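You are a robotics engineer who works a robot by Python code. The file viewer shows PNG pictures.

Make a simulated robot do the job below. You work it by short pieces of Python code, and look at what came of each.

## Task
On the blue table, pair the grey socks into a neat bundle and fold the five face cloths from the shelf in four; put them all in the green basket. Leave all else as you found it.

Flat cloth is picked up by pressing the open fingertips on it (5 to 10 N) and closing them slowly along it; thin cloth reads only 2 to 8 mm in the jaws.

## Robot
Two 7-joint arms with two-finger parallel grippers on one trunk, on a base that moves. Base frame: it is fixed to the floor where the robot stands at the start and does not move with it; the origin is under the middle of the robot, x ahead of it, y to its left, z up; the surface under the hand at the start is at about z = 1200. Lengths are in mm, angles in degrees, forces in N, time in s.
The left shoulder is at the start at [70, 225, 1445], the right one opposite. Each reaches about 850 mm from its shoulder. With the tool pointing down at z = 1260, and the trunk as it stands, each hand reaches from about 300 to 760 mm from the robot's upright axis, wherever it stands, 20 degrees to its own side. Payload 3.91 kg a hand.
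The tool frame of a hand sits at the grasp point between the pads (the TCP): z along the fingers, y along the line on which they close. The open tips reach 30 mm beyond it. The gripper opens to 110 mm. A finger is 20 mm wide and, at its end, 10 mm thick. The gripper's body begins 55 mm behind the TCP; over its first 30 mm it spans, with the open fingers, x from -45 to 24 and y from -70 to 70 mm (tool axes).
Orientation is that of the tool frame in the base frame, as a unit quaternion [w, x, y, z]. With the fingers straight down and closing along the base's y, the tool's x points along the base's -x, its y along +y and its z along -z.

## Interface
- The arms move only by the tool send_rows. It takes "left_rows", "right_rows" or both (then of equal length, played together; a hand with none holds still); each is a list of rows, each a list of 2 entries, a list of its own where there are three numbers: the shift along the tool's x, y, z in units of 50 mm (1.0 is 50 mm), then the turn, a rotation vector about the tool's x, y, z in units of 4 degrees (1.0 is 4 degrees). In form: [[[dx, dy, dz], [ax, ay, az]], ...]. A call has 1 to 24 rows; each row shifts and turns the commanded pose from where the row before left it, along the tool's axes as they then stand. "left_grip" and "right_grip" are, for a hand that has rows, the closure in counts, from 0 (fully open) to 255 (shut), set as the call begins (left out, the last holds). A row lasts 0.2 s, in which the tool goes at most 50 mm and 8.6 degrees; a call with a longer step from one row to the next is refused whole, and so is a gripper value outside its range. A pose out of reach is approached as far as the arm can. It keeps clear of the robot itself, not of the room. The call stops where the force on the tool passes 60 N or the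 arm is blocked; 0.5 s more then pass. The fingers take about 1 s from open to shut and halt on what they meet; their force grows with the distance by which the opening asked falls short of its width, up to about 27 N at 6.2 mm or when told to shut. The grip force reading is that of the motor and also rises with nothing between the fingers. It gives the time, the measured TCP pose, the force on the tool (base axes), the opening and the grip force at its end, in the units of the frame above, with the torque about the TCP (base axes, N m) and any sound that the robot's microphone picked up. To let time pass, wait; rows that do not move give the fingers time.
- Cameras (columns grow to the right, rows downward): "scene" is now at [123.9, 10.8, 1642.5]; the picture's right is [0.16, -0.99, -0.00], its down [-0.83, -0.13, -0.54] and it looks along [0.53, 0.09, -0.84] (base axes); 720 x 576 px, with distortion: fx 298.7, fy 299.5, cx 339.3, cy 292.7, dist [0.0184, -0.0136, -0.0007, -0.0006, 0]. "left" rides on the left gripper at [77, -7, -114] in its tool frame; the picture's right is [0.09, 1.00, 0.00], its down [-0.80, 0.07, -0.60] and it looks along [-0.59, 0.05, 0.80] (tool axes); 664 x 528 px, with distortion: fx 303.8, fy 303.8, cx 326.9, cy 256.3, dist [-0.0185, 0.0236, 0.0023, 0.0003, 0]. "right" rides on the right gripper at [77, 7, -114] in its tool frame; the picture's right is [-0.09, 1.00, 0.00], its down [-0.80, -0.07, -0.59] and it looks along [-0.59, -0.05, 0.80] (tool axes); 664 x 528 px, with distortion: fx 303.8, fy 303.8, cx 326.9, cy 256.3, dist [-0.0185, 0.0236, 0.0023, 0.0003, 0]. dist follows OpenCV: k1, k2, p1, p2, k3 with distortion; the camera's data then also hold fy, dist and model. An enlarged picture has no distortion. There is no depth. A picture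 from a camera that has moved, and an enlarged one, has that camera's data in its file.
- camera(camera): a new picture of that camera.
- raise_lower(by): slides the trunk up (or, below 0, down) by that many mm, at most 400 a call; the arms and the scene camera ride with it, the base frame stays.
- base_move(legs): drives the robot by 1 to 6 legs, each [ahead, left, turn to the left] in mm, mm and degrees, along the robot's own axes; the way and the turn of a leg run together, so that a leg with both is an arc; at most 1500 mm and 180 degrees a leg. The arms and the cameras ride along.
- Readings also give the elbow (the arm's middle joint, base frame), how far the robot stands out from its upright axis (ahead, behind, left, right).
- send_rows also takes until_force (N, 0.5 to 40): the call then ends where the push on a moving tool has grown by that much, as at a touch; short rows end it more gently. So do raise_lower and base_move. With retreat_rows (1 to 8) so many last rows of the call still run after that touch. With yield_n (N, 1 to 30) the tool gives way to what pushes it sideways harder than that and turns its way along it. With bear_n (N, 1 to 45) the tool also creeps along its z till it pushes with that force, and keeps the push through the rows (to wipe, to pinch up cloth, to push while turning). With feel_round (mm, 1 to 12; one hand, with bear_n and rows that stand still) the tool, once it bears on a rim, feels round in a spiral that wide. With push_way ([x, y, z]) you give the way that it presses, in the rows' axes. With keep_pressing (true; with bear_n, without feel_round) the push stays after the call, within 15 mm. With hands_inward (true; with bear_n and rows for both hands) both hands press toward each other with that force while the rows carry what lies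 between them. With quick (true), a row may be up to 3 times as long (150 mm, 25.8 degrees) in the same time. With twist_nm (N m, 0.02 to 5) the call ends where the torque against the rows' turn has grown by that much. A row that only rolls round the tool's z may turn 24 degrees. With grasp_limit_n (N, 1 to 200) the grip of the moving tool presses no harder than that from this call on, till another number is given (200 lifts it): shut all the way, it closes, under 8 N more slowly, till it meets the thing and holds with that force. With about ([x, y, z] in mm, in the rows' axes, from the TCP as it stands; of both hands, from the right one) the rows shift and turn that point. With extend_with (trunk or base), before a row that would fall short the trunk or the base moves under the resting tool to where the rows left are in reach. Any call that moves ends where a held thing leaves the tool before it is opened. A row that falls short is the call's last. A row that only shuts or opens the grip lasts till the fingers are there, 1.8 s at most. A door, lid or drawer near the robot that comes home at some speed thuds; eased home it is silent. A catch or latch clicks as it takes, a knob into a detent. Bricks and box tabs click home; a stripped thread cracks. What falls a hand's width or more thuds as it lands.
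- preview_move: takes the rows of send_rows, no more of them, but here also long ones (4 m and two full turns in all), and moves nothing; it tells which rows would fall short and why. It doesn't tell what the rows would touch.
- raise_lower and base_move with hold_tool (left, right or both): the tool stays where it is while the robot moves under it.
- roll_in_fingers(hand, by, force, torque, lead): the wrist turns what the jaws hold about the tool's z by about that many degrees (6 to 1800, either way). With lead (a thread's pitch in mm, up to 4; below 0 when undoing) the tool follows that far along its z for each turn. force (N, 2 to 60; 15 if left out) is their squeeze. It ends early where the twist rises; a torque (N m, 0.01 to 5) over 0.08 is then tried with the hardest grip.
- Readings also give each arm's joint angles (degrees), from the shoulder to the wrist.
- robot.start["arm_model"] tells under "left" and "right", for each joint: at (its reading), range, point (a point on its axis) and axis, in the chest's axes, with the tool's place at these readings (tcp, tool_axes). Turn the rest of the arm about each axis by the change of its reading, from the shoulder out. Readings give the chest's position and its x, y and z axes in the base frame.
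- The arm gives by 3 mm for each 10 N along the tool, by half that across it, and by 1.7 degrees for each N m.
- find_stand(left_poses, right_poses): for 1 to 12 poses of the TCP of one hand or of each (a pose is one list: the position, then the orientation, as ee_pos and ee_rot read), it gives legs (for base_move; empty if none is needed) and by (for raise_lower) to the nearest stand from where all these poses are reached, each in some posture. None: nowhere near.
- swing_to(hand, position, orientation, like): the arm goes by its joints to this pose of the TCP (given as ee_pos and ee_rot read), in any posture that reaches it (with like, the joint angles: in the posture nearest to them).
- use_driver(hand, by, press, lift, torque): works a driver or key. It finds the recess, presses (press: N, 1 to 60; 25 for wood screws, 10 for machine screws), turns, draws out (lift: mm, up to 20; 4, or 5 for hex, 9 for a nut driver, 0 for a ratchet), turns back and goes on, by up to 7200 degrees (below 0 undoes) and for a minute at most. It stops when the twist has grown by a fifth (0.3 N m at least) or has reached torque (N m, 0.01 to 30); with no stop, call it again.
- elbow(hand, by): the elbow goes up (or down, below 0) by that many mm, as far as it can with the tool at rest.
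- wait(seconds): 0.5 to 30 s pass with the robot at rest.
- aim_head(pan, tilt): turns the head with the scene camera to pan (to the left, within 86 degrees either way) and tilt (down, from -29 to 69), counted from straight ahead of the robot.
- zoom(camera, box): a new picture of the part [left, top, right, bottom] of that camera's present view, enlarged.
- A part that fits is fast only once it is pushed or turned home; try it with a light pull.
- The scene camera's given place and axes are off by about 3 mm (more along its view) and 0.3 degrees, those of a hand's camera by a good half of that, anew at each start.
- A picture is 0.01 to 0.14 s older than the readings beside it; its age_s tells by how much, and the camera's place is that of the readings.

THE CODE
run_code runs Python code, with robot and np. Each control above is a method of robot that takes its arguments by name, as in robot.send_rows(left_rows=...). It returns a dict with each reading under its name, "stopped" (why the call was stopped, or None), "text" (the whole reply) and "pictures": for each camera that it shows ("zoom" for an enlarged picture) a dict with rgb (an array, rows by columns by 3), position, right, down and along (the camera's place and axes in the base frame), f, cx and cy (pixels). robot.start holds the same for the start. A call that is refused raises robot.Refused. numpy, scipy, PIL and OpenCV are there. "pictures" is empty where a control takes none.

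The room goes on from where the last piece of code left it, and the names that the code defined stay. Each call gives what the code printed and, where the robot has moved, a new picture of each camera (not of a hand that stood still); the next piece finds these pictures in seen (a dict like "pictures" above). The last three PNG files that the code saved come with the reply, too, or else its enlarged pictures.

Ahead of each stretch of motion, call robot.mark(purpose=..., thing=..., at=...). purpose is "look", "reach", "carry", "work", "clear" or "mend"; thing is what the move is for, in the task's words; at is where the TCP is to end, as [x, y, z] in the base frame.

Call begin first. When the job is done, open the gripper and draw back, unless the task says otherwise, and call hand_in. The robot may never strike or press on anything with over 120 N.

Request:
begin()

```text
The code runs in /workdir/runs/start0.
t: 0.0
left_ee_pos: [337.6, 164.5, 999.4]
left_ee_rot: [-0.001, 0.0, 1.0, 0.0]
left_force: [0.0, 0.0, 0.0]
left_wrist_torque: [0.0, 0.0, 0.0]
left_finger_gap: 110.2
left_grip_force: 0.1
left_joint angles: [-20.7, 1.7, -8.6, 119.1, -10.2, -98.5, 18.8]
left_elbow: [-17.0, 231.0, 1157.0]
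right_ee_pos: [493.7, -136.7, 1404.8]
right_ee_rot: [0.0, 0.0, 1.0, 0.0]
right_force: [0.0, 0.0, 0.0]
right_wrist_torque: [0.0, 0.0, 0.0]
right_finger_gap: 110.2
right_grip_force: 0.0
right_joint angles: [146.0, 19.9, -129.4, 92.1, -74.6, 50.6, 150.5]
right_elbow: [241.0, -312.0, 1676.0]
trunk travel left (down, up): [-940.0, 0.0]
robot x, y, heading: [1.3, 1.3, -0.3]
stands out: [540.0, 260.0, 280.0, 390.0]
chest position: [4.2, -0.1, 1444.8]
chest axes: [[1.0, 0.0, -0.0029], [0.0, 1.0, 0.0001], [0.0029, -0.0001, 1.0]]
head pan, tilt: [9.0, 57.1]
at 0 s; pictures: scene, right, left
```

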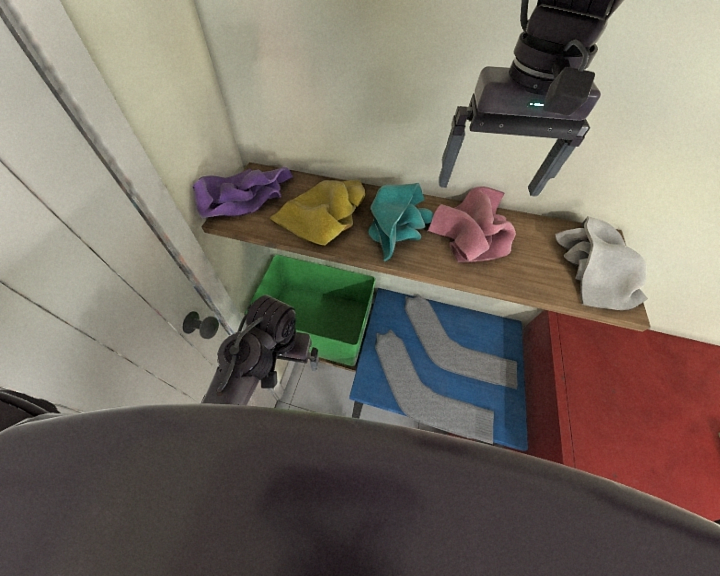

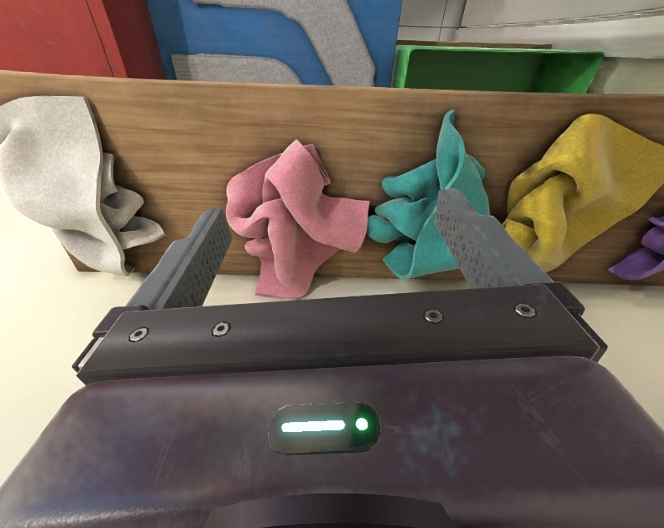

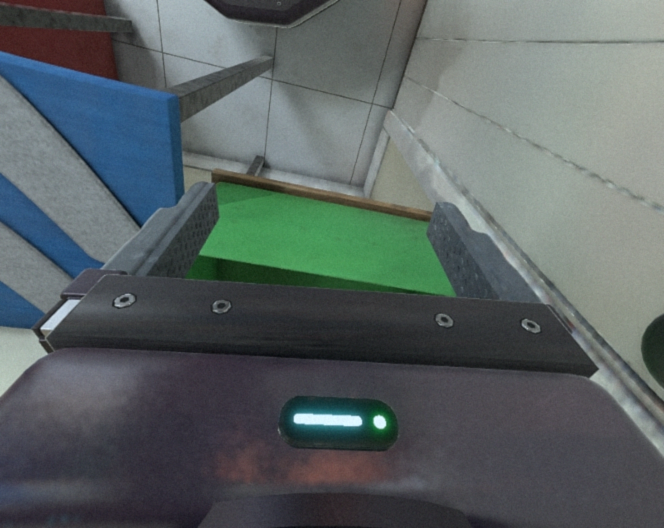

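```python
import json
s=robot.start
for k,v in s.items():
    if k=='pictures':
        for c,p in v.items():
            print(c,{kk:(vv if kk!='rgb' else vv.shape) for kk,vv in p.items()})
    elif k!='text': print(k,v)
r=robot.zoom(camera='scene',box=[330,260,570,470])
print(r['text'])
r=robot.zoom(camera='scene',box=[180,120,440,330])
r=robot.zoom(camera='scene',box=[410,140,670,350])
```

```text
stopped None
t 0.0
left_ee_pos [337.6, 164.5, 999.4]
left_ee_rot [-0.001, 0.0, 1.0, 0.0]
left_force [0.0, 0.0, 0.0]
left_wrist_torque [0.0, 0.0, 0.0]
left_finger_gap 110.2
left_grip_force 0.1
left_joint angles [-20.7, 1.7, -8.6, 119.1, -10.2, -98.5, 18.8]
left_elbow [-17.0, 231.0, 1157.0]
right_ee_pos [493.7, -136.7, 1404.8]
right_ee_rot [0.0, 0.0, 1.0, 0.0]
right_force [0.0, 0.0, 0.0]
right_wrist_torque [0.0, 0.0, 0.0]
right_finger_gap 110.2
right_grip_force 0.0
right_joint angles [146.0, 19.9, -129.4, 92.1, -74.6, 50.6, 150.5]
right_elbow [241.0, -312.0, 1676.0]
trunk travel left (down, up) [-940.0, 0.0]
robot x, y, heading [1.3, 1.3, -0.3]
stands out [540.0, 260.0, 280.0, 390.0]
chest position [4.2, -0.1, 1444.8]
chest axes [[1.0, 0.0, -0.0029], [0.0, 1.0, 0.0001], [0.0029, -0.0001, 1.0]]
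head pan, tilt [9.0, 57.1]
scene {'position': array([ 123.9,   10.8, 1642.5]), 'right': array([ 1.567e-01, -9.876e-01, -5.000e-04]), 'down': array([-0.8306, -0.1315, -0.5412]), 'along': array([ 0.5344,  0.0853, -0.8409]), 'f': 298.7, 'cx': 339.3, 'cy': 292.7, 'fy': 299.5, 'dist': array([ 0.0184, -0.0136, -0.0007, -0.0006,  0.    ]), 'model': 'radial', 'age_s': 0.033, 'rgb': (576, 720, 3)}
right {'position': array([ 417. , -130.5, 1518.8]), 'right': array([0.0878, 0.9962, 0.0011]), 'down': array([ 0.801 , -0.0713,  0.5944]), 'along': array([ 0.5922, -0.0513, -0.8042]), 'f': 303.8, 'cx': 326.9, 'cy': 256.3, 'fy': 303.8, 'dist': array([-0.0185,  0.0236,  0.0023,  0.0003,  0.    ]), 'model': 'radial', 'age_s': 0.047, 'rgb': (528, 664, 3)}
left {'position': array([ 262.4,  156.7, 1114.5]), 'right': array([-0.088 ,  0.9961,  0.001 ]), 'down': array([0.8011, 0.0702, 0.5944]), 'along': array([ 0.592 ,  0.0532, -0.8042]), 'f': 303.8, 'cx': 326.9, 'cy': 256.3, 'fy': 303.8, 'dist': array([-0.0185,  0.0236,  0.0023,  0.0003,  0.    ]), 'model': 'radial', 'age_s': 0.025, 'rgb': (528, 664, 3)}
arm_model {'left': {'at': [-20.69, 1.72, -8.65, 119.15, -10.24, -98.46, 18.84], 'range': [[-66.0, 170.0], [-23.0, 147.0], [-147.0, 147.0], [2.0, 144.0], [-84.0, 84.0], [-115.0, 115.0], [-172.0, 172.0]], 'point': [[65.8, 155.1, 0.4], [65.8, 225.1, 0.4], [34.3, 227.8, -83.9], [-20.9, 231.1, -287.5], [260.7, 188.6, -264.6], [330.9, 164.6, -253.3], [331.2, 164.6, -308.3]], 'axis': [[0.0, -1.0, 0.0001], [0.9365, 0.0, -0.3506], [0.3504, -0.0299, 0.9361], [-0.1512, -0.9882, 0.0251], [-0.1441, 0.0471, 0.9884], [-0.3227, -0.9465, -0.0019], [-0.0049, -0.0004, 1.0]], 'slides': [False, False, False, False, False, False, False], 'tcp': [331.8, 164.7, -443.3], 'tool_axes': [[-1.0, -0.0002, -0.0049], [-0.0002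, 1.0, 0.0004], [0.0049, 0.0004, -1.0]]}, 'right': {'at': [145.96, 19.87, -129.43, 92.12, -74.58, 50.58, 150.52], 'range': [[-66.0, 170.0], [-23.0, 147.0], [-147.0, 147.0], [2.0, 144.0], [-84.0, 84.0], [-115.0, 115.0], [-172.0, 172.0]], 'point': [[65.8, -154.9, 0.4], [65.8, -224.9, 0.4], [113.0, -255.5, 70.7], [236.5, -312.3, 231.9], [433.8, -108.1, 200.4], [484.5, -136.6, 153.1], [484.8, -136.5, 98.1]], 'axis': [[0.0, -1.0, 0.0001], [0.8303, 0.0, -0.5574], [0.5242, -0.3398, 0.7809], [-0.5209, 0.5974, 0.6097], [0.5488, -0.3127, 0.7753], [0.4918, 0.8707, 0.0031], [0.0053, 0.0006, -1.0]], 'slides': [False, False, False, False, False, False, False], 'tcp': [485.5, -136.5, -36.9], 'tool_axes': [[-1.0, -0.0004, -0.0053], [-0.0004, 1.0, 0.0006], [0.0053, 0.0006, -1.0]]}}
2.77 times; it has an f, cx and cy of its own
at 0 s; pictures: 002_zoom.png, 003_zoom.png, 004_zoom.png
```

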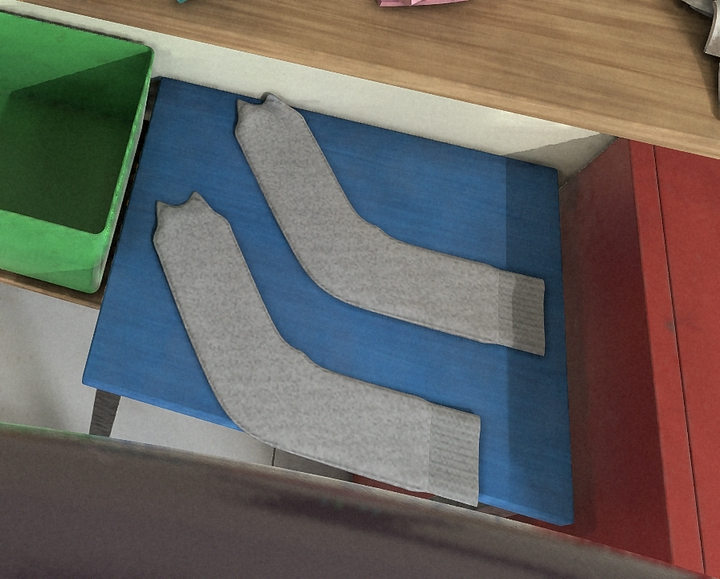

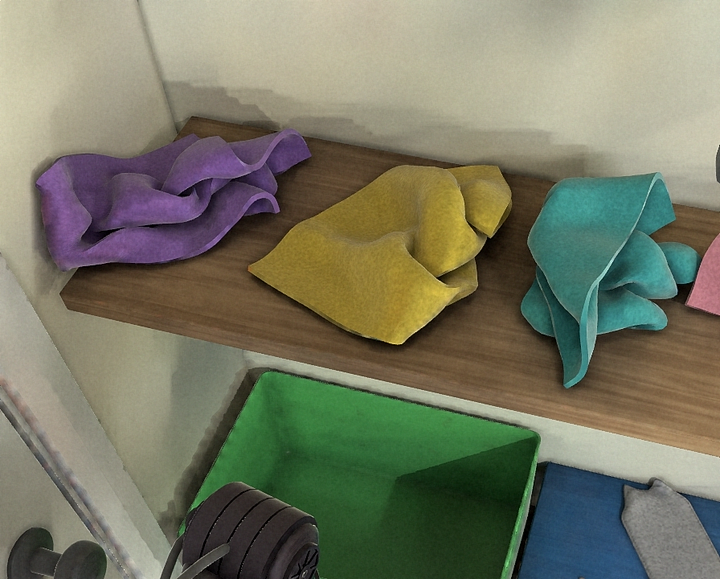

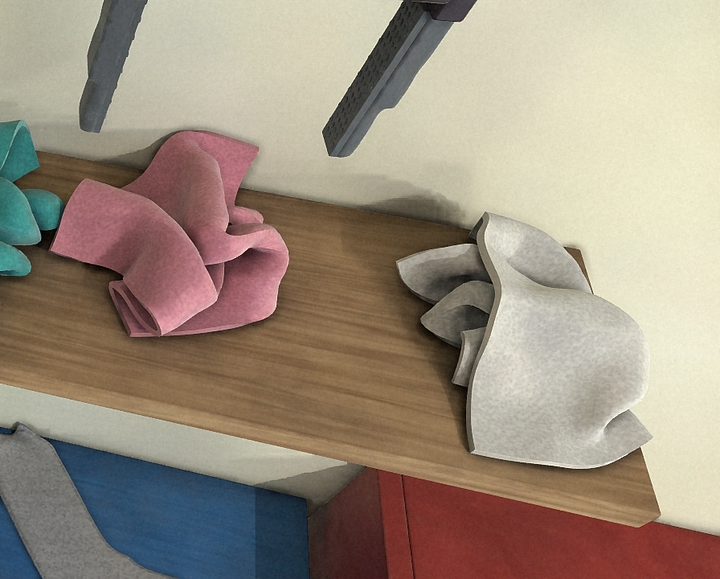

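```python
import cv2, numpy as np
from PIL import Image, ImageDraw
from scipy.spatial.transform import Rotation as Rot
np.set_printoptions(precision=1,suppress=True,linewidth=160)
def ray(p,u,v):
    fx=p['f']; fy=p.get('fy',fx)
    K=np.array([[fx,0,p['cx']],[0,fy,p['cy']],[0,0,1.]])
    d=p.get('dist',None)
    if d is None: x,y=(u-p['cx'])/fx,(v-p['cy'])/fy
    else: x,y=cv2.undistortPoints(np.array([[[u,v]]],float),K,np.array(d,float))[0,0]
    r=x*np.array(p['right'])+y*np.array(p['down'])+np.array(p['along'])
    return np.array(p['position'],float), r/np.linalg.norm(r)
def onz(p,u,v,z):
    o,r=ray(p,u,v); return o+r*(z-o[2])/r[2]
def onx(p,u,v,x):
    o,r=ray(p,u,v); return o+r*(x-o[0])/r[0]
def proj(p,P):
    P=np.atleast_2d(np.array(P,float))-np.array(p['position'])
    c=np.stack([P@np.array(p['right']),P@np.array(p['down']),P@np.array(p['along'])],1)
    x=c[:,0]/c[:,2]; y=c[:,1]/c[:,2]
    d=p.get('dist',None)
    if d is not None:
        k1,k2,p1,p2,k3=d; r2=x*x+y*y; rad=1+k1*r2+k2*r2*r2+k3*r2**3
        x,y=x*rad+2*p1*x*y+p2*(r2+2*x*x), y*rad+p1*(r2+2*y*y)+2*p2*x*y
    return np.stack([p['f']*x+p['cx'],p.get('fy',p['f'])*y+p['cy']],1)
def tri(*obs):
    A=np.zeros((3,3));b=np.zeros(3);rs=[]
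    for p,u,v in obs:
        o,r=ray(p,u,v);M=np.eye(3)-np.outer(r,r);A+=M;b+=M@o;rs.append((o,M))
    X=np.linalg.solve(A,b)
    return X,[round(float(np.linalg.norm(M@(X-o))),1) for o,M in rs]
S0=robot.start['pictures']
def save(p,name,scale=1):
    im=Image.fromarray(np.array(p['rgb'] if isinstance(p,dict) else p,np.uint8))
    if scale!=1: im=im.resize((int(im.width*scale),int(im.height*scale)),Image.LANCZOS)
    im.save(name)
def zoom(cam,box):
    return robot.zoom(camera=cam,box=[int(b) for b in box])['pictures']['zoom']
zs=zoom('scene',[330,260,570,470])
zr=zoom('right',[130,0,430,240])
zl=zoom('left',[0,0,330,264])
print({k:v for k,v in zs.items() if k!='rgb'})
print(zs['rgb'].shape,zr['rgb'].shape,zl['rgb'].shape)
```

```text
{'position': array([ 123.9,   10.8, 1642.5]), 'right': array([ 0.2, -1. , -0. ]), 'down': array([-0.8, -0.1, -0.5]), 'along': array([ 0.5,  0.1, -0.8]), 'f': 826.8, 'cx': 54.2, 'cy': 90.1, 'age_s': 0.033}
(579, 720, 3) (524, 664, 3) (524, 664, 3)
at 0 s; pictures: 005_zoom.png, 006_zoom.png, 007_zoom.png
```

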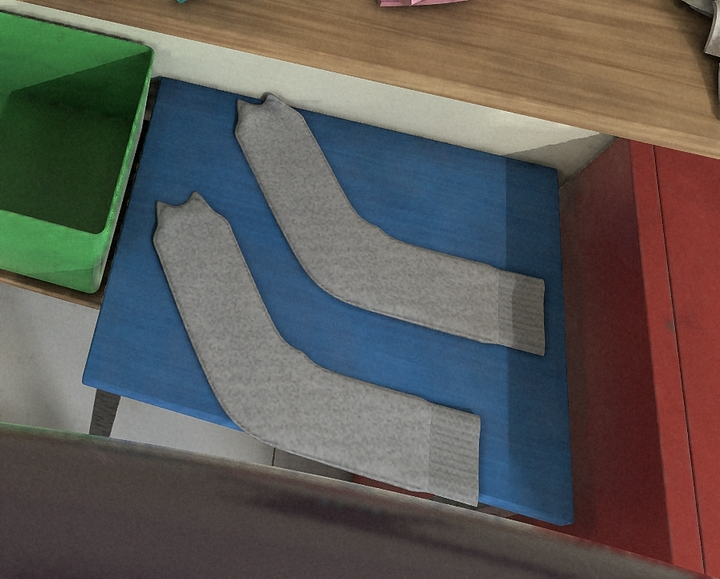

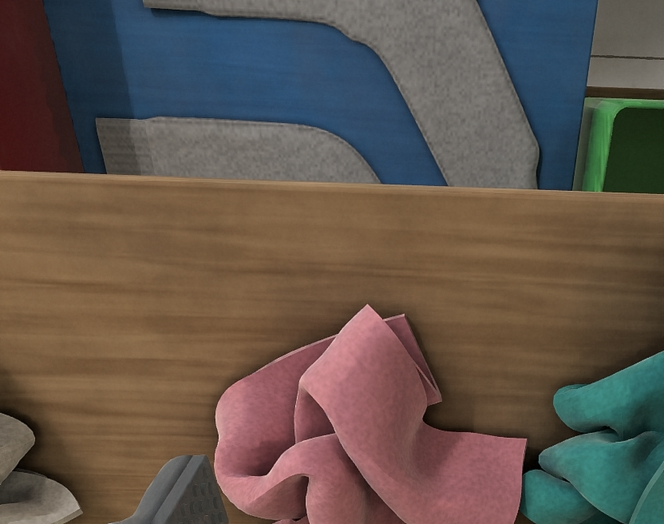

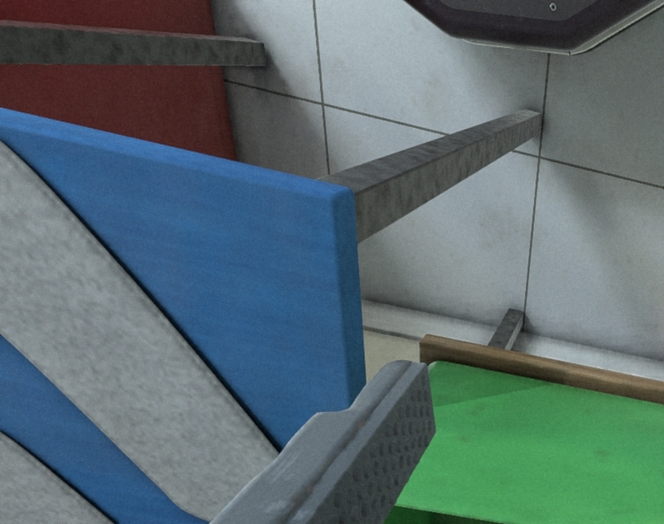

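```python
np.set_printoptions(precision=3,suppress=True)
print('table near-left',tri((zs,83,380),(zl,352,190)))
print('far sock cuff near corner',tri((zs,544,355),(zr,96,118)))
print('near sock cuff far corner',tri((zs,480,414),(zr,144,8)))
print('basket stool corner',tri((zs,102,304),(zl,420,336)))
sc=S0['scene'];rc=S0['right'];lc=S0['left']
print('pink tip',tri((sc,429,229),(rc,361,253)))
print('teal tip',tri((sc,385,262),(rc,451,110)))
print('white corner',tri((sc,583,303),(rc,85,96)))
print('shelf far right',tri((sc,622,231),(rc,77,271)))
for z in (840,860,880):
    print(z,[onz(zs,u,v,z).round(0) for u,v in [(83,380),(161,77),(557,169),(573,522)]])
print('shelf',[onz(sc,u,v,1200).round(0) for u,v in [(202,226),(249,163),(622,231),(650,327)]])
```

```text
table near-left (array([327.645,  15.195, 783.717]), [3.3, 3.3])
far sock cuff near corner (array([ 423.26 , -438.058,  801.517]), [0.3, 0.3])
near sock cuff far corner (array([ 353.285, -365.304,  808.546]), [0.1, 0.1])
basket stool corner (array([440.525,   4.389, 684.968]), [4.0, 4.0])
pink tip (array([ 690.621, -112.087, 1119.735]), [18.6, 18.6])
teal tip (array([ 485.805,  -17.669, 1201.876]), [1.2, 1.2])
white corner (array([ 444.265, -354.626, 1207.229]), [0.3, 0.3])
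shelf far right (array([ 650.484, -496.377, 1192.029]), [1.6, 1.6])
840 [array([317.,  15., 840.]), array([671., -28., 840.]), array([ 619., -464.,  840.]), array([ 266., -420.,  840.])]
860 [array([313.,  14., 860.]), array([658., -27., 860.]), array([ 606., -452.,  860.]), array([ 262., -409.,  860.])]
880 [array([308.,  14., 880.]), array([644., -26., 880.]), array([ 594., -440.,  880.]), array([ 259., -398.,  880.])]
shelf [array([ 521.,  358., 1200.]), array([ 739.,  330., 1200.]), array([ 640., -485., 1200.]), array([ 418., -457., 1200.])]
at 0 s; pictures: none, as the robot has not moved
```

```python
robot.mark(purpose='look',thing='room beside the blue table',at=[493.7,-136.7,1404.8])
r=robot.aim_head(pan=-55,tilt=55)
print(r['text'])
```

```text
t: 1.7
left_ee_pos: [337.8, 164.3, 999.4]
left_ee_rot: [-0.001, 0.0, 1.0, 0.0]
left_force: [-0.2, 0.0, -0.1]
left_wrist_torque: [0.0, -0.05, 0.03]
left_finger_gap: 110.2
left_grip_force: 0.1
left_joint angles: [-20.6, 1.7, -8.7, 119.1, -10.2, -98.5, 18.9]
left_elbow: [-17.0, 231.0, 1157.0]
right_ee_pos: [494.0, -136.3, 1404.7]
right_ee_rot: [-0.001, 0.0, 1.0, 0.0]
right_force: [-0.5, 0.0, 0.8]
right_wrist_torque: [-0.02, -0.09, -0.01]
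right_finger_gap: 110.2
right_grip_force: 0.1
right_joint angles: [145.9, 19.8, -129.4, 92.0, -74.6, 50.7, 150.5]
right_elbow: [242.0, -312.0, 1676.0]
trunk travel left (down, up): [-940.0, 0.0]
robot x, y, heading: [1.3, 1.3, -0.3]
stands out: [550.0, 260.0, 280.0, 390.0]
chest position: [4.2, -0.2, 1444.8]
chest axes: [[1.0, 0.0, -0.0029], [0.0, 1.0, 0.0001], [0.0029, -0.0001, 1.0]]
head pan, tilt: [-54.9, 54.9]
at 2 s; pictures: scene
```

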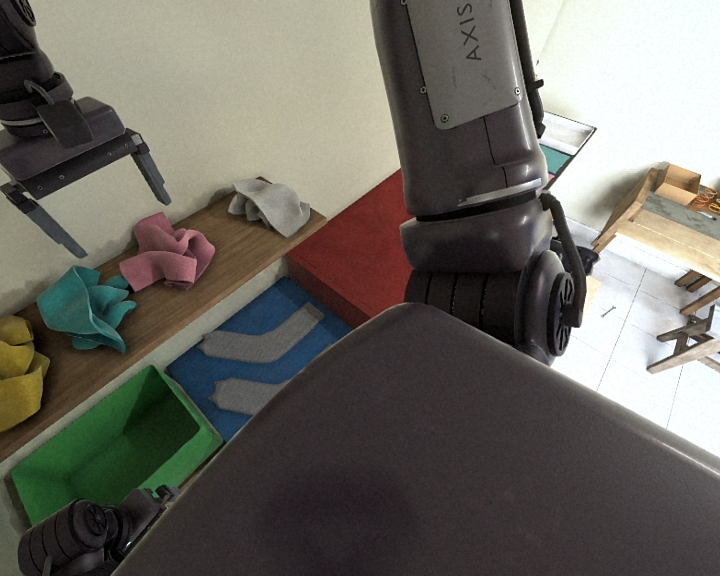

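```python
S1=seen['scene']
print({k:v for k,v in S1.items() if k!='rgb'})
np.set_printoptions(precision=1,suppress=True)
# room axes
a=np.array([521,358.]);b=np.array([418,-457.])
d=(a-b)/np.linalg.norm(a-b); TH=-np.degrees(np.arctan2(d[0],d[1])); print('room angle',TH)
def mk(th):
    global U,V,Z,RM
    U=np.array([np.cos(np.radians(th)),np.sin(np.radians(th)),0]);V=np.array([-U[1],U[0],0]);Z=np.array([0,0,1.]);RM=np.stack([U,V,Z],1)
mk(TH)
def toR(P): return np.array(P,float)@RM
def toB(P): return np.array(P,float)@RM.T
print('table',[toR(onz(zs,u,v,800)) for u,v in [(83,380),(161,77),(557,169),(573,522)]])
print('shelf',[toR(onz(sc,u,v,1200)) for u,v in [(202,226),(249,163),(622,231),(650,327)]])
print('cab floor edge',toR(onz(zl,210,0,0)),toR(onz(zl,237,160,0)))
print('table legs',toR(onz(zl,265,55,0)),toR(onz(zl,540,125,0)),toR(onz(zl,522,320,0)))
print('robot base',toR(onz(zl,405,0,80)),toR(onz(zl,455,36,80)),toR(onz(zl,572,52,80)),toR(onz(zl,660,0,80)))
def onv(p,u,v,vv):
    o,r=ray(p,u,v); return o+r*(vv-o@V)/(r@V)
def onu(p,u,v,uu):
    o,r=ray(p,u,v); return o+r*(uu-o@U)/(r@U)
vc=toR(onz(zl,237,160,0))[1]
print('cab top edge',toR(onv(sc,547,312,vc)),toR(onv(sc,562,463,vc)), toR(onv(S1,287,256,vc)),toR(onv(S1,365,315,vc)))
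z1=zoom('scene',[0,330,260,560])
z2=zoom('scene',[480,60,720,400])
```

```text
{'position': array([  96.4,  -59.2, 1645.2]), 'right': array([-0.818, -0.576,  0.002]), 'down': array([-0.473,  0.669, -0.573]), 'along': array([ 0.328, -0.47 , -0.819]), 'f': 298.7, 'cx': 339.3, 'cy': 292.7, 'fy': 299.5, 'dist': array([ 0.018, -0.014, -0.001, -0.001,  0.   ]), 'model': 'radial', 'age_s': 0.035}
room angle -7.2028755816073655
table [array([322.7,  55.6, 800. ]), array([696.8,  58. , 800. ]), array([ 699.3, -402.8,  800. ]), array([ 326.1, -403.6,  800. ])]
shelf [array([ 471.9,  420.8, 1200. ]), array([ 692. ,  420.5, 1200. ]), array([ 695.6, -401. , 1200. ]), array([ 472.5, -400.9, 1200. ])]
cab floor edge [ 299.1 -435.2    0. ] [ 501.4 -434.6    0. ]
table legs [ 348.4 -368.7    0. ] [349.5  39.4   0. ] [665.9  39.5   0. ]
robot base [ 240.3 -139.    80. ] [264.2 -73.6  80. ] [247.7  84.   80. ] [168.8 190.   80. ]
cab top edge [ 698.  -434.6  878.2] [ 300.1 -434.6  881.1] [ 694.9 -434.6  882.5] [ 351.1 -434.6  881.8]
at 2 s; pictures: 010_zoom.png, 011_zoom.png
```

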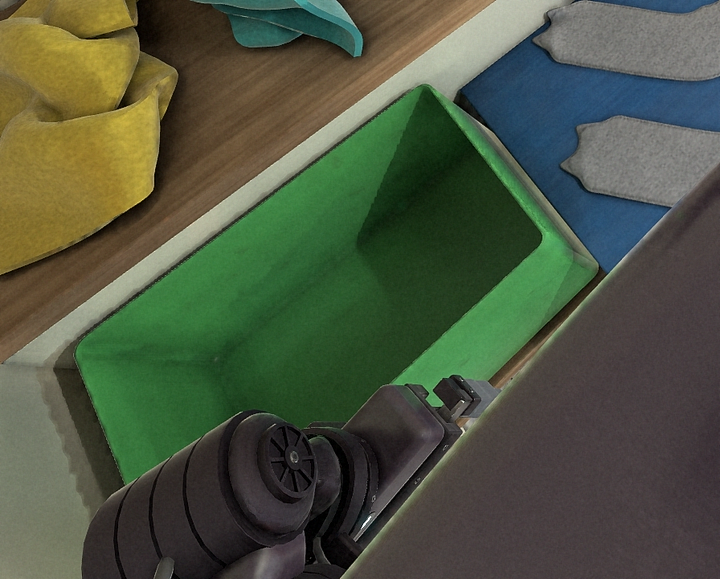

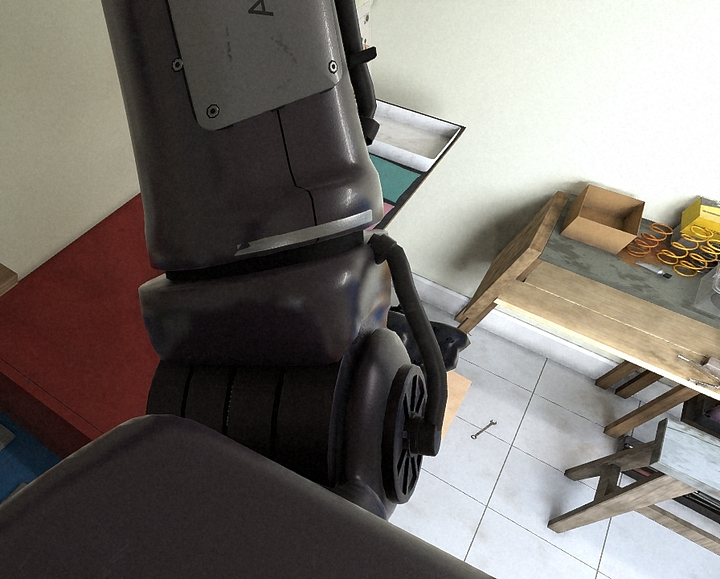

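```python
def T(*o):
    X,e=tri(*o); return toR(X),e
print('rim back right',T((sc,375,277),(z1,428,85)))
print('rim back left',T((sc,275,255),(z1,74,350)))
print('rim front right',T((sc,358,345),(z1,545,238)))
print('base front right',T((sc,353,366),(z1,598,270)))
print('floor back right',toR(onz(z1,357,245,700)),'floor back left',toR(onz(z1,215,362,700)))
print('cab top far visible',toR(onz(sc,719,520,881)),toR(onz(sc,640,486,881)),toR(onz(sc,719,437,881)))
print('knob',toR(onv(sc,190,322,421)),toR(onv(sc,209,327,365)))
AM=robot.start['arm_model']
def fk_chest(h,q):
    m=AM[h]; R=np.eye(3); t=np.zeros(3); pts=[];axs=[]
    for i in range(7):
        p=np.array(m['point'][i]);a=np.array(m['axis'][i]);a=a/np.linalg.norm(a)
        pts.append(R@p+t);axs.append(R@a)
        Ri=Rot.from_rotvec(a*np.radians(q[i]-m['at'][i])).as_matrix()
        t=t+R@(p-Ri@p);R=R@Ri
    return R@np.array(m['tcp'])+t, R@np.array(m['tool_axes']).T, np.array(pts),np.array(axs)
for h in ('left','right'):
    p,Rm,pts,axs=fk_chest(h,[0,0,0,0,0,0,0]); print(h,p,'\n',Rm,'\n',pts,'\n',axs)
```

```text
rim back right (array([751.4,  78.8, 776.4]), [3.7, 3.7])
rim back left (array([729.3, 446.6, 804. ]), [0.8, 0.8])
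rim front right (array([456.3,  69.4, 848.2]), [1.4, 1.4])
base front right (array([474.9,  79.3, 614.7]), [0.1, 0.1])
floor back right [679.1 246.6 700. ] floor back left [678.3 406.7 700. ]
cab top far visible [ 272.5 -754.1  881. ] [ 299.  -594.3  881. ] [ 454.4 -803.2  881. ]
knob [ 318.   421.  1060.9] [ 312.7  365.  1078.5]
left [  68.1  225.  -849.7] 
 [[-1.  0.  0.]
 [ 0.  1. -0.]
 [-0. -0. -1.]] 
 [[  65.8  155.1    0.4]
 [  65.8  225.1    0.4]
 [  66.1  225.1  -89.6]
 [  86.6  225.1 -299.6]
 [  67.5  225.  -584.7]
 [  67.6  225.  -659.7]
 [  67.8  225.  -714.7]] 
 [[ 0. -1.  0.]
 [ 1.  0.  0.]
 [-0.  0.  1.]
 [ 0. -1.  0.]
 [ 1. -0.  0.]
 [ 0. -1.  0.]
 [-0.  0.  1.]]
right [  68.2 -225.1 -849.5] 
 [[-1. -0.  0.]
 [-0.  1. -0.]
 [-0. -0. -1.]] 
 [[  65.8 -154.9    0.4]
 [  65.8 -224.9    0.4]
 [  66.1 -224.9  -89.6]
 [  86.7 -224.9 -299.5]
 [  67.5 -225.  -584.5]
 [  67.7 -224.9 -659.5]
 [  67.8 -225.  -714.5]] 
 [[ 0. -1.  0.]
 [-1.  0. -0.]
 [ 0. -0. -1.]
 [ 0. -1.  0.]
 [-1. -0. -0.]
 [ 0. -1. -0.]
 [ 0. -0. -1.]]
at 2 s; pictures: none, as the robot has not moved
```

```python
print('back right',toR(onu(sc,375,277,692)),toR(onu(z1,428,85,692)))
print('back left',toR(onu(sc,275,255,692)),toR(onu(z1,74,350,692)))
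for z in (820,830,840,850):
    print(z,'front right',toR(onz(sc,358,345,z)),toR(onz(z1,545,238,z)),'left cam rim',toR(onz(lc,200,257,z)),toR(onz(lc,450,296,z)))
print('base front right',T((sc,353,366),(z1,598,270),(zl,432,366)))
print('stool',T((zs,102,304),(zl,420,336)))
zb=zoom('left',[160,130,480,330])
zc=zoom('right',[360,0,640,160])
```

```text
back right [692.   73.4 863.7] [692.   68.2 850.3]
back left [692.  420.3 856.6] [692.  417.8 852.8]
820 front right [469.7  70.7 820. ] [467.2  73.7 820. ] left cam rim [486.6  85.  820. ] [482.8 409.7 820. ]
830 front right [465.5  70.2 830. ] [462.8  72.2 830. ] left cam rim [478.3  88.5 830. ] [474.6 402.2 830. ]
840 front right [461.3  69.6 840. ] [458.4  70.8 840. ] left cam rim [469.9  92.  840. ] [466.4 394.7 840. ]
850 front right [457.   69.1 850. ] [454.   69.3 850. ] left cam rim [461.6  95.5 850. ] [458.1 387.1 850. ]
base front right (array([445.7,  71.9, 699.6]), [3.0, 3.2, 1.3])
stool (array([436.5,  59.6, 685. ]), [4.0, 4.0])
at 2 s; pictures: 012_zoom.png, 013_zoom.png
```

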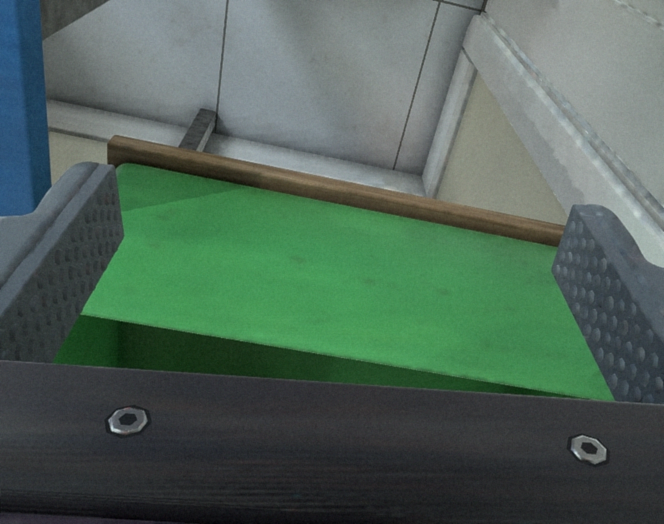

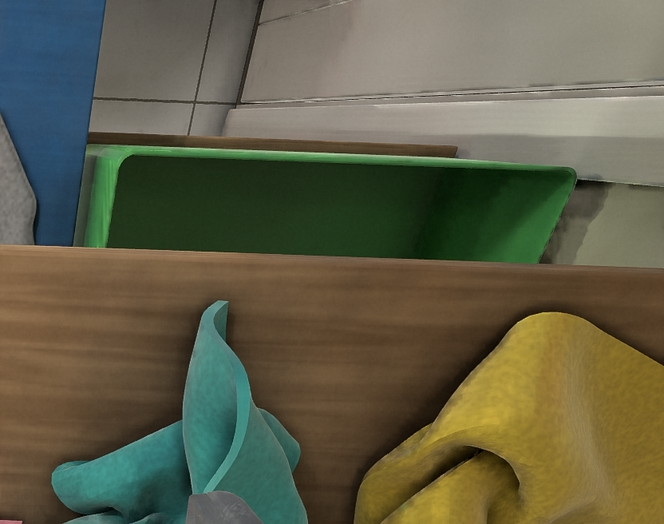

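```python
zR={}
zR['white']=zoom('right',[0,80,240,290])
zR['pink']=zoom('right',[190,120,420,310])
zR['teal']=zoom('right',[330,100,560,295])
zR['yellow']=zoom('right',[450,100,664,295])
for k in ('white','pink','teal'): save(zR[k],f'r_{k}.png',1.3)
```

```text
at 2 s; pictures: r_white.png, r_pink.png, r_teal.png
```

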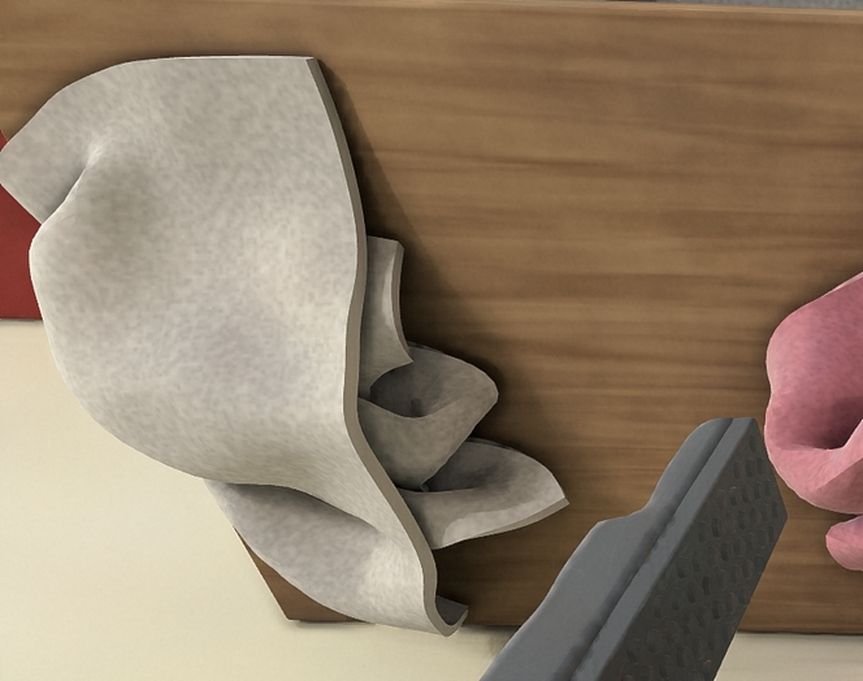

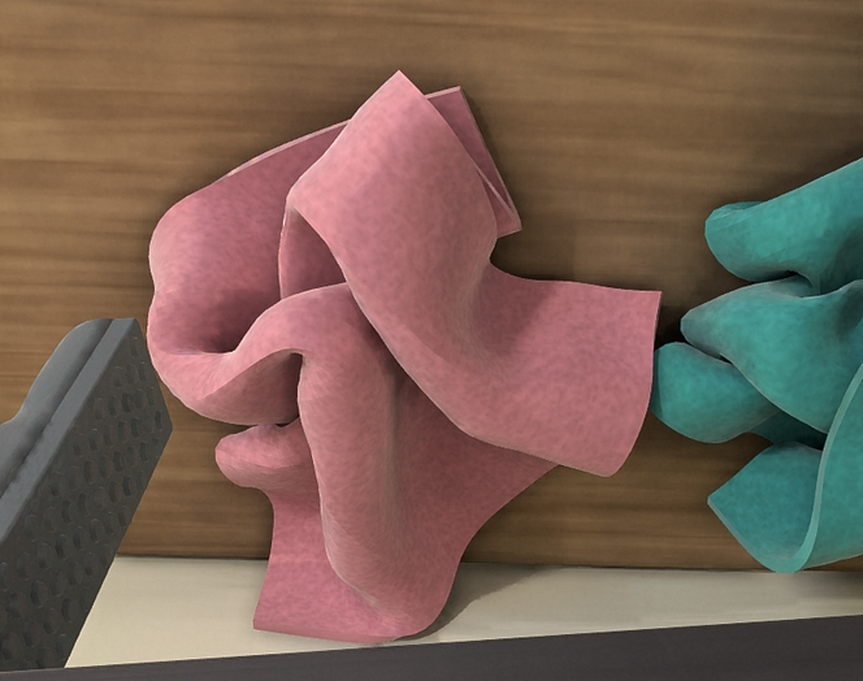

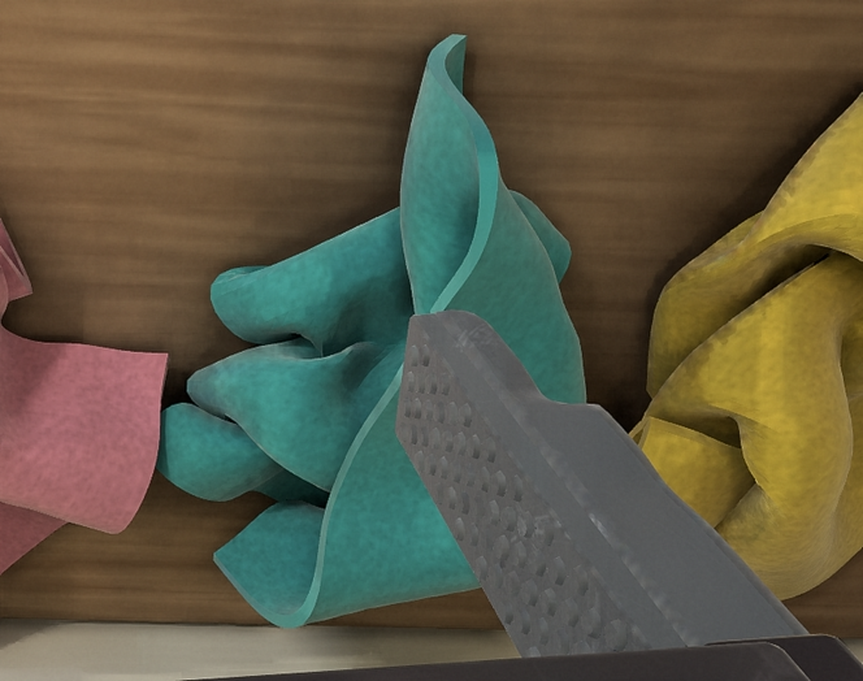

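```python
def topdown(p,z,u0,u1,v0,v1,s=2.0,grid=50,name=None):
    # image: up=+u, left=+v
    H=int((u1-u0)*s);W=int((v1-v0)*s)
    uu=u1-(np.arange(H)+.5)/s; vv=v1-(np.arange(W)+.5)/s
    Ug,Vg=np.meshgrid(uu,vv,indexing='ij')
    P=toB(np.stack([Ug.ravel(),Vg.ravel(),np.full(Ug.size,z)],1))
    q=proj(p,P).astype(np.float32)
    im=cv2.remap(np.array(p['rgb'],np.uint8),q[:,0].reshape(H,W),q[:,1].reshape(H,W),cv2.INTER_CUBIC)
    raw=im.copy()
    if grid:
        ov=im.copy()
        for u in range(int(np.ceil(u0/grid)*grid),int(u1)+1,grid):
            y=int((u1-u)*s); cv2.line(ov,(0,y),(W,y),(255,255,0),1)
        for v in range(int(np.ceil(v0/grid)*grid),int(v1)+1,grid):
            x=int((v1-v)*s); cv2.line(ov,(x,0),(x,H),(255,255,0),1)
        im=cv2.addWeighted(im,.7,ov,.3,0)
        for u in range(int(np.ceil(u0/grid)*grid),int(u1)+1,grid):
            cv2.putText(im,str(u),(2,int((u1-u)*s)-2),0,.45,(255,255,0),1,cv2.LINE_AA)
        for v in range(int(np.ceil(v0/grid)*grid),int(v1)+1,grid):
            cv2.putText(im,str(v),(int((v1-v)*s)+2,12),0,.45,(255,255,0),1,cv2.LINE_AA)
    if name: save(im,name)
    return raw
topdown(zs,805,270,730,-450,100,name='td.png');
```

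```text
at 2 s; pictures: td.png
```

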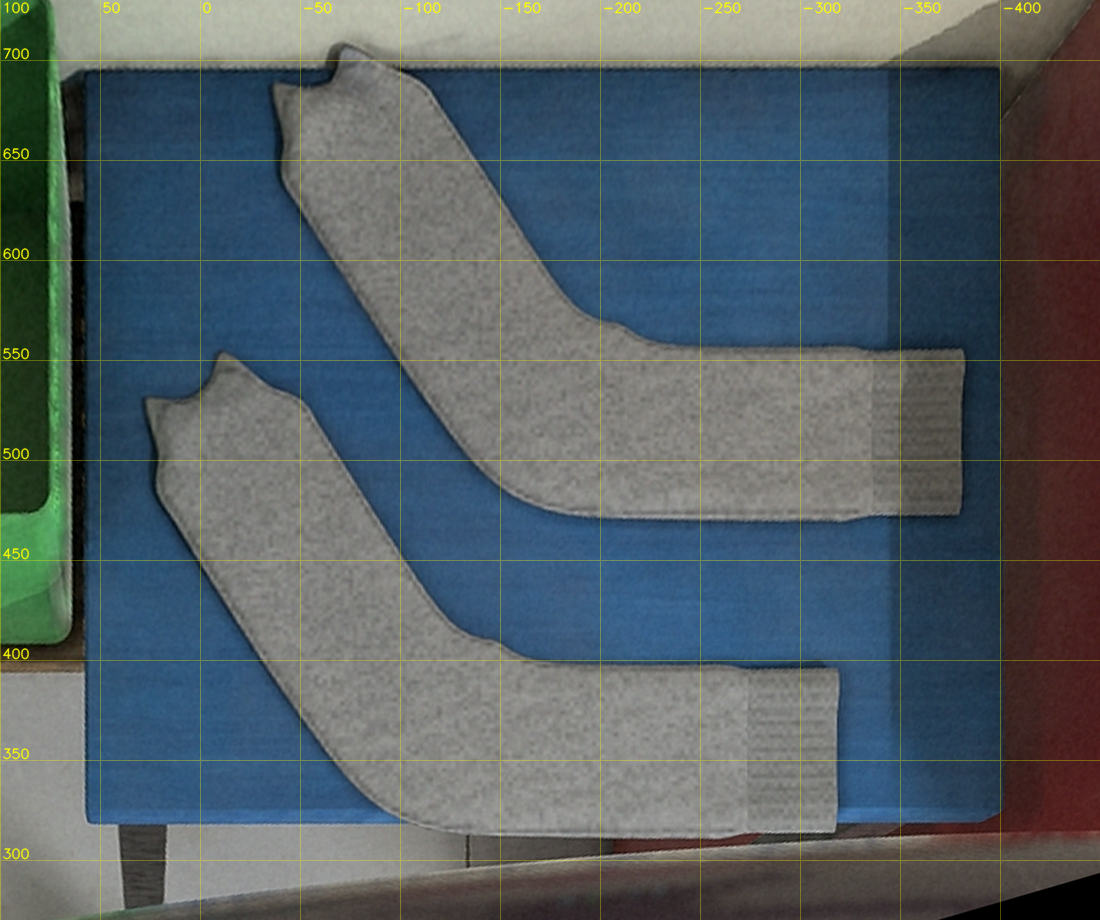

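```python
from scipy.optimize import least_squares
def Rdown(yaw=0,tilt=0,roll=0,tdir=0):
    """tool orientation in ROOM axes. yaw: about z from closing-along-v. tilt: fingers lean toward azimuth tdir (0=+u, 90=+v)."""
    R0=np.array([[-1,0,0],[0,1,0],[0,0,-1.]])
    ax=np.array([np.sin(np.radians(tdir)),-np.cos(np.radians(tdir)),0])
    return Rot.from_rotvec(ax*np.radians(tilt)).as_matrix()@Rot.from_euler('z',yaw,degrees=True).as_matrix()@R0
def ik(h,p,Rm,q0,w=1e-3,qref=None):
    rng=np.array(AM[h]['range']); q0=np.clip(q0,rng[:,0]+.5,rng[:,1]-.5); qref=q0 if qref is None else qref
    def f(q):
        P,R,_,_=fk_chest(h,q)
        return np.r_[P-p,Rot.from_matrix(R@Rm.T).as_rotvec()*200,w*(q-qref)]
    s=least_squares(f,q0,bounds=(rng[:,0],rng[:,1]),max_nfev=60)
    return s.x,np.linalg.norm(s.fun[:6])
def test(h,stand,pts,q0):
    q=np.array(q0,float)
    for P,Rm in pts:
        q,e=ik(h,np.array(P)-stand,Rm,q,w=0.02)
        _,_,j,_=fk_chest(h,q)
        print(h,P,'err %.1f'%e,q.round(0),'elbow',(j[3]+stand).round(0),'j5',(j[4]+stand).round(0),'j6',(j[5]+stand).round(0))
qL=[-20.7,1.7,-8.6,119.1,-10.2,-98.5,18.8]
stand=np.array([-40,-140,1300.])
test('left',stand,[((490,-25,830),Rdown(55,0)),((490,-25,830),Rdown(-35,0)),((648,-88,835),Rdown(55,15)),((648,-88,835),Rdown(-35,15)),((300,-20,980),Rdown(0,0)),((300,-20,980),Rdown(-90,0)),((640,-20,840),Rdown(-90,20)),((570,160,740),Rdown(0,10)),((570,320,740),Rdown(0,10))],qL)
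test('right',stand,[((355,-280,830),Rdown(0,0)),((513,-343,835),Rdown(0,15)),((300,-300,980),Rdown(0,0)),((640,-300,840),Rdown(90,20))],[-20.7,1.7,-8.6,119.1,-10.2,-98.5,-18.8])
# joint-linear swing of right arm
st0=np.array([-40,-140,1445.])
qa=np.array([146.0,19.9,-129.4,92.1,-74.6,50.6,150.5])
qb,e=ik('right',np.array([330,-280,1000])-st0,Rdown(),np.array([-20.7,15,-8.6,119.1,-10.2,-98.5,0]),w=.02);print(qb,e)
for s in np.linspace(0,1,11):
    P,R,j,_=fk_chest('right',qa+(qb-qa)*s);print((P+st0).round(0),R[:,2],(j[3]+st0).round(0))
```

```text
left (490, -25, 830) err 0.0 [ 19.  -5. -15.  73.  14. -93.  57.] elbow [ 140.   56. 1024.] j5 [ 415.  -23. 1017.] j6 [ 490.  -25. 1020.]
left (490, -25, 830) err 0.0 [ 20.  -4.  -7.  71. -30. -92.   3.] elbow [ 148.   62. 1027.] j5 [ 431.   21. 1017.] j6 [ 490.  -25. 1020.]
left (648, -88, 835) err 0.4 [ 58. -14. -12.   9.   3. -55.  72.] elbow [ 283.    6. 1166.] j5 [ 530.  -70. 1045.] j6 [ 598.  -88. 1019.]
left (648, -88, 835) err 0.4 [ 60. -14. -17.   7.  -5. -54. -10.] elbow [ 287.    9. 1172.] j5 [ 534.  -62. 1048.] j6 [ 598.  -88. 1019.]
left (300, -20, 980) err 209.9 [  60.  -12.   15.    2.  -84. -115.   99.] elbow [ 292.   26. 1172.] j5 [ 529.  -37. 1027.] j6 [ 532. -109. 1047.]
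left (300, -20, 980) err 210.0 [  60.  -12.   15.    2.  -84. -115.    9.] elbow [ 291.   26. 1172.] j5 [ 529.  -37. 1027.] j6 [ 532. -109. 1047.]
left (640, -20, 840) err 0.0 [ 50.   6. -37.  37. -37. -52. -27.] elbow [ 265.  103. 1119.] j5 [ 534.   33. 1052.] j6 [ 575.  -20. 1019.]
left (570, 160, 740) err 0.0 [ 34.   9.   0.  36. -17. -60.  10.] elbow [ 208.  133. 1066.] j5 [468. 172. 954.] j6 [537. 160. 927.]
left (570, 320, 740) err 11.4 [ 50.  19.  21.   7.  -0. -48. -28.] elbow [ 253.  189. 1132.] j5 [466. 287. 970.] j6 [525. 314. 931.]
right (355, -280, 830) err 0.0 [ -7.   3. -16. 104.   6. -96.  10.] elbow [   8. -374. 1000.] j5 [ 282. -293. 1012.] j6 [ 355. -280. 1020.]
right (513, -343, 835) err 0.0 [ 11.   0.  -4.  83.  -0. -80.   4.] elbow [ 104. -365. 1010.] j5 [ 389. -348. 1013.] j6 [ 464. -343. 1019.]
right (300, -300, 980) err 15.8 [ -15.    3.  -13.  134.    0. -115.   13.] elbow [ -30. -378. 1005.] j5 [ 222. -318. 1126.] j6 [ 286. -303. 1162.]
right (640, -300, 840) err 0.0 [ 41.   5. -20.  45. -24. -61. -52.] elbow [ 236. -384. 1087.] j5 [ 514. -340. 1035.] j6 [ 575. -300. 1019.]
[-11.6   3.1 -15.1 111.8  -0.5 -99.9  15.9] 0.0038384499317608515
[ 446. -276. 1409.] [ 0.  0. -1.] [ 196. -452. 1677.]
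[ 455. -192. 1327.] [ 0.1  0.1 -1. ] [ 253. -442. 1627.]
[ 436.  -94. 1270.] [ 0.1  0.3 -1. ] [ 295. -432. 1562.]
[ 405.    1. 1252.] [ 0.1  0.5 -0.8] [ 318. -423. 1489.]
[ 386.   70. 1271.] [ 0.1  0.8 -0.6] [ 321. -414. 1412.]
[ 397.   98. 1303.] [ 0.3  0.9 -0.4] [ 303. -406. 1336.]
[ 438.   78. 1315.] [ 0.5  0.8 -0.3] [ 266. -399. 1268.]
[ 484.   13. 1281.] [ 0.7  0.6 -0.4] [ 211. -392. 1210.]
[ 496.  -82. 1197.] [ 0.7  0.4 -0.6] [ 143. -386. 1170.]
[ 446. -186. 1090.] [ 0.4  0.1 -0.9] [  66. -381. 1148.]
[ 330. -280. 1000.] [ 0.  0. -1.] [ -15. -376. 1148.]
at 2 s; pictures: none, as the robot has not moved
```

```python
def swivel(h,q):
    _,_,j,_=fk_chest(h,q)
    S=j[1];E=j[3];W=j[5]; n=(W-S)/np.linalg.norm(W-S)
    dn=np.array([-.3,0,-1.]);dn-=n*(dn@n);dn/=np.linalg.norm(dn)
    out=np.cross(n,dn); out*=np.sign(out[1])*(1 if h=='left' else -1)
    e=E-S; return np.degrees(np.arctan2(e@out,e@dn))
def iks(h,p,Rm,sw,q0,lim=False):
    def f(q):
        P,R,_,_=fk_chest(h,q)
        return np.r_[P-p,Rot.from_matrix(R@Rm.T).as_rotvec()*200,(swivel(h,q)-sw+180)%360-180]
    s=least_squares(f,q0,max_nfev=60,method='lm'); return s.x,np.linalg.norm(s.fun)
print(swivel('right',qa),swivel('left',qL))
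q=qa.copy()
A=np.array([446,-276,1409.]);B=np.array([350,-280,1330.]);C=np.array([340,-280,1000.])
path=[A+(B-A)*s for s in np.linspace(0,1,3)]+[B+(C-B)*s for s in np.linspace(0.1,1,10)]
sw0=swivel('right',qa)
for P in path:
    q,e=ik('right',P-st0,Rdown(),q,w=.02);_,_,j,_=fk_chest('right',q);print(P,round(e,1),q.round(0),round(swivel('right',q)),(j[3]+st0).round(0))
for sw in np.linspace(swivel('right',q),10,12):
    q,e=iks('right',C-st0,Rdown(),sw,q);_,_,j,_=fk_chest('right',q);print(round(sw),round(e,1),q.round(0),(j[3]+st0).round(0))
```

```text
148.45399107331718 1.2229101379306109
[ 446. -276. 1409.] 0.0 [ 146.   19. -130.   92.  -75.   51.  150.] 149 [ 197. -450. 1677.]
[ 398.  -278.  1369.5] 0.0 [ 146.   28. -126.  107.  -71.   44.  161.] 142 [ 188. -492. 1665.]
[ 350. -280. 1330.] 0.0 [ 145.   34. -124.  121.  -68.   38.  171.] 137 [ 182. -521. 1650.]
[ 349. -280. 1297.] 0.0 [ 140.   35. -123.  123.  -67.   32.  172.] 135 [ 199. -525. 1632.]
[ 348. -280. 1264.] 0.0 [ 131.   37. -120.  123.  -70.   25.  172.] 130 [ 220. -532. 1603.]
[ 347. -280. 1231.] 0.0 [ 124.   38. -119.  123.  -70.   19.  172.] 128 [ 235. -534. 1578.]
[ 346. -280. 1198.] 0.0 [ 120.   37. -121.  123.  -68.   14.  172.] 128 [ 247. -532. 1562.]
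[ 345. -280. 1165.] 0.0 [ 116.   36. -123.  122.  -65.    9.  172.] 128 [ 258. -528. 1546.]
[ 344. -280. 1132.] 0.0 [ 112.   35. -125.  120.  -62.    5.  171.] 129 [ 268. -522. 1529.]
[ 343. -280. 1099.] 0.0 [ 107.   33. -128.  118.  -59.    1.  170.] 129 [ 277. -516. 1511.]
[ 342. -280. 1066.] 0.0 [ 103.   32. -130.  115.  -56.   -3.  168.] 130 [ 286. -509. 1492.]
[ 341. -280. 1033.] 0.0 [  98.   30. -131.  111.  -53.   -6.  167.] 131 [ 292. -501. 1472.]
[ 340. -280. 1000.] 0.0 [  94.   28. -133.  107.  -49.   -8.  165.] 132 [ 298. -493. 1451.]
132 0.0 [  94.   28. -133.  107.  -49.   -8.  165.] [ 298. -493. 1451.]
120 0.0 [  85.   34. -121.  106.  -58.  -13.  160.] [ 283. -517. 1414.]
109 0.0 [  75.   38. -107.  105.  -67.  -18.  155.] [ 264. -534. 1375.]
98 0.0 [ 63.  40. -93. 103. -75. -24. 151.] [ 243. -541. 1335.]
87 0.0 [ 52.  39. -78. 102. -82. -31. 147.] [ 221. -539. 1298.]
76 0.0 [ 41.  37. -64. 100. -90. -38. 144.] [ 199. -529. 1262.]
65 0.0 [ 32.  32. -51.  98. -97. -45. 142.] [ 177. -511. 1231.]
54 0.0 [  26.   26.  -40.   96. -106.  -53.  142.] [ 159. -486. 1205.]
43 0.0 [  21.   20.  -30.   94. -115.  -60.  143.] [ 145. -456. 1185.]
32 0.0 [  18.   12.  -22.   91. -127.  -68.  148.] [ 137. -420. 1171.]
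21 0.0 [  18.    4.  -17.   87. -144.  -74.  160.] [ 136. -383. 1166.]
10 0.0 [  18.   -2.  -14.   83. -168.  -78.  182.] [ 139. -349. 1168.]
at 2 s; pictures: none, as the robot has not moved
```

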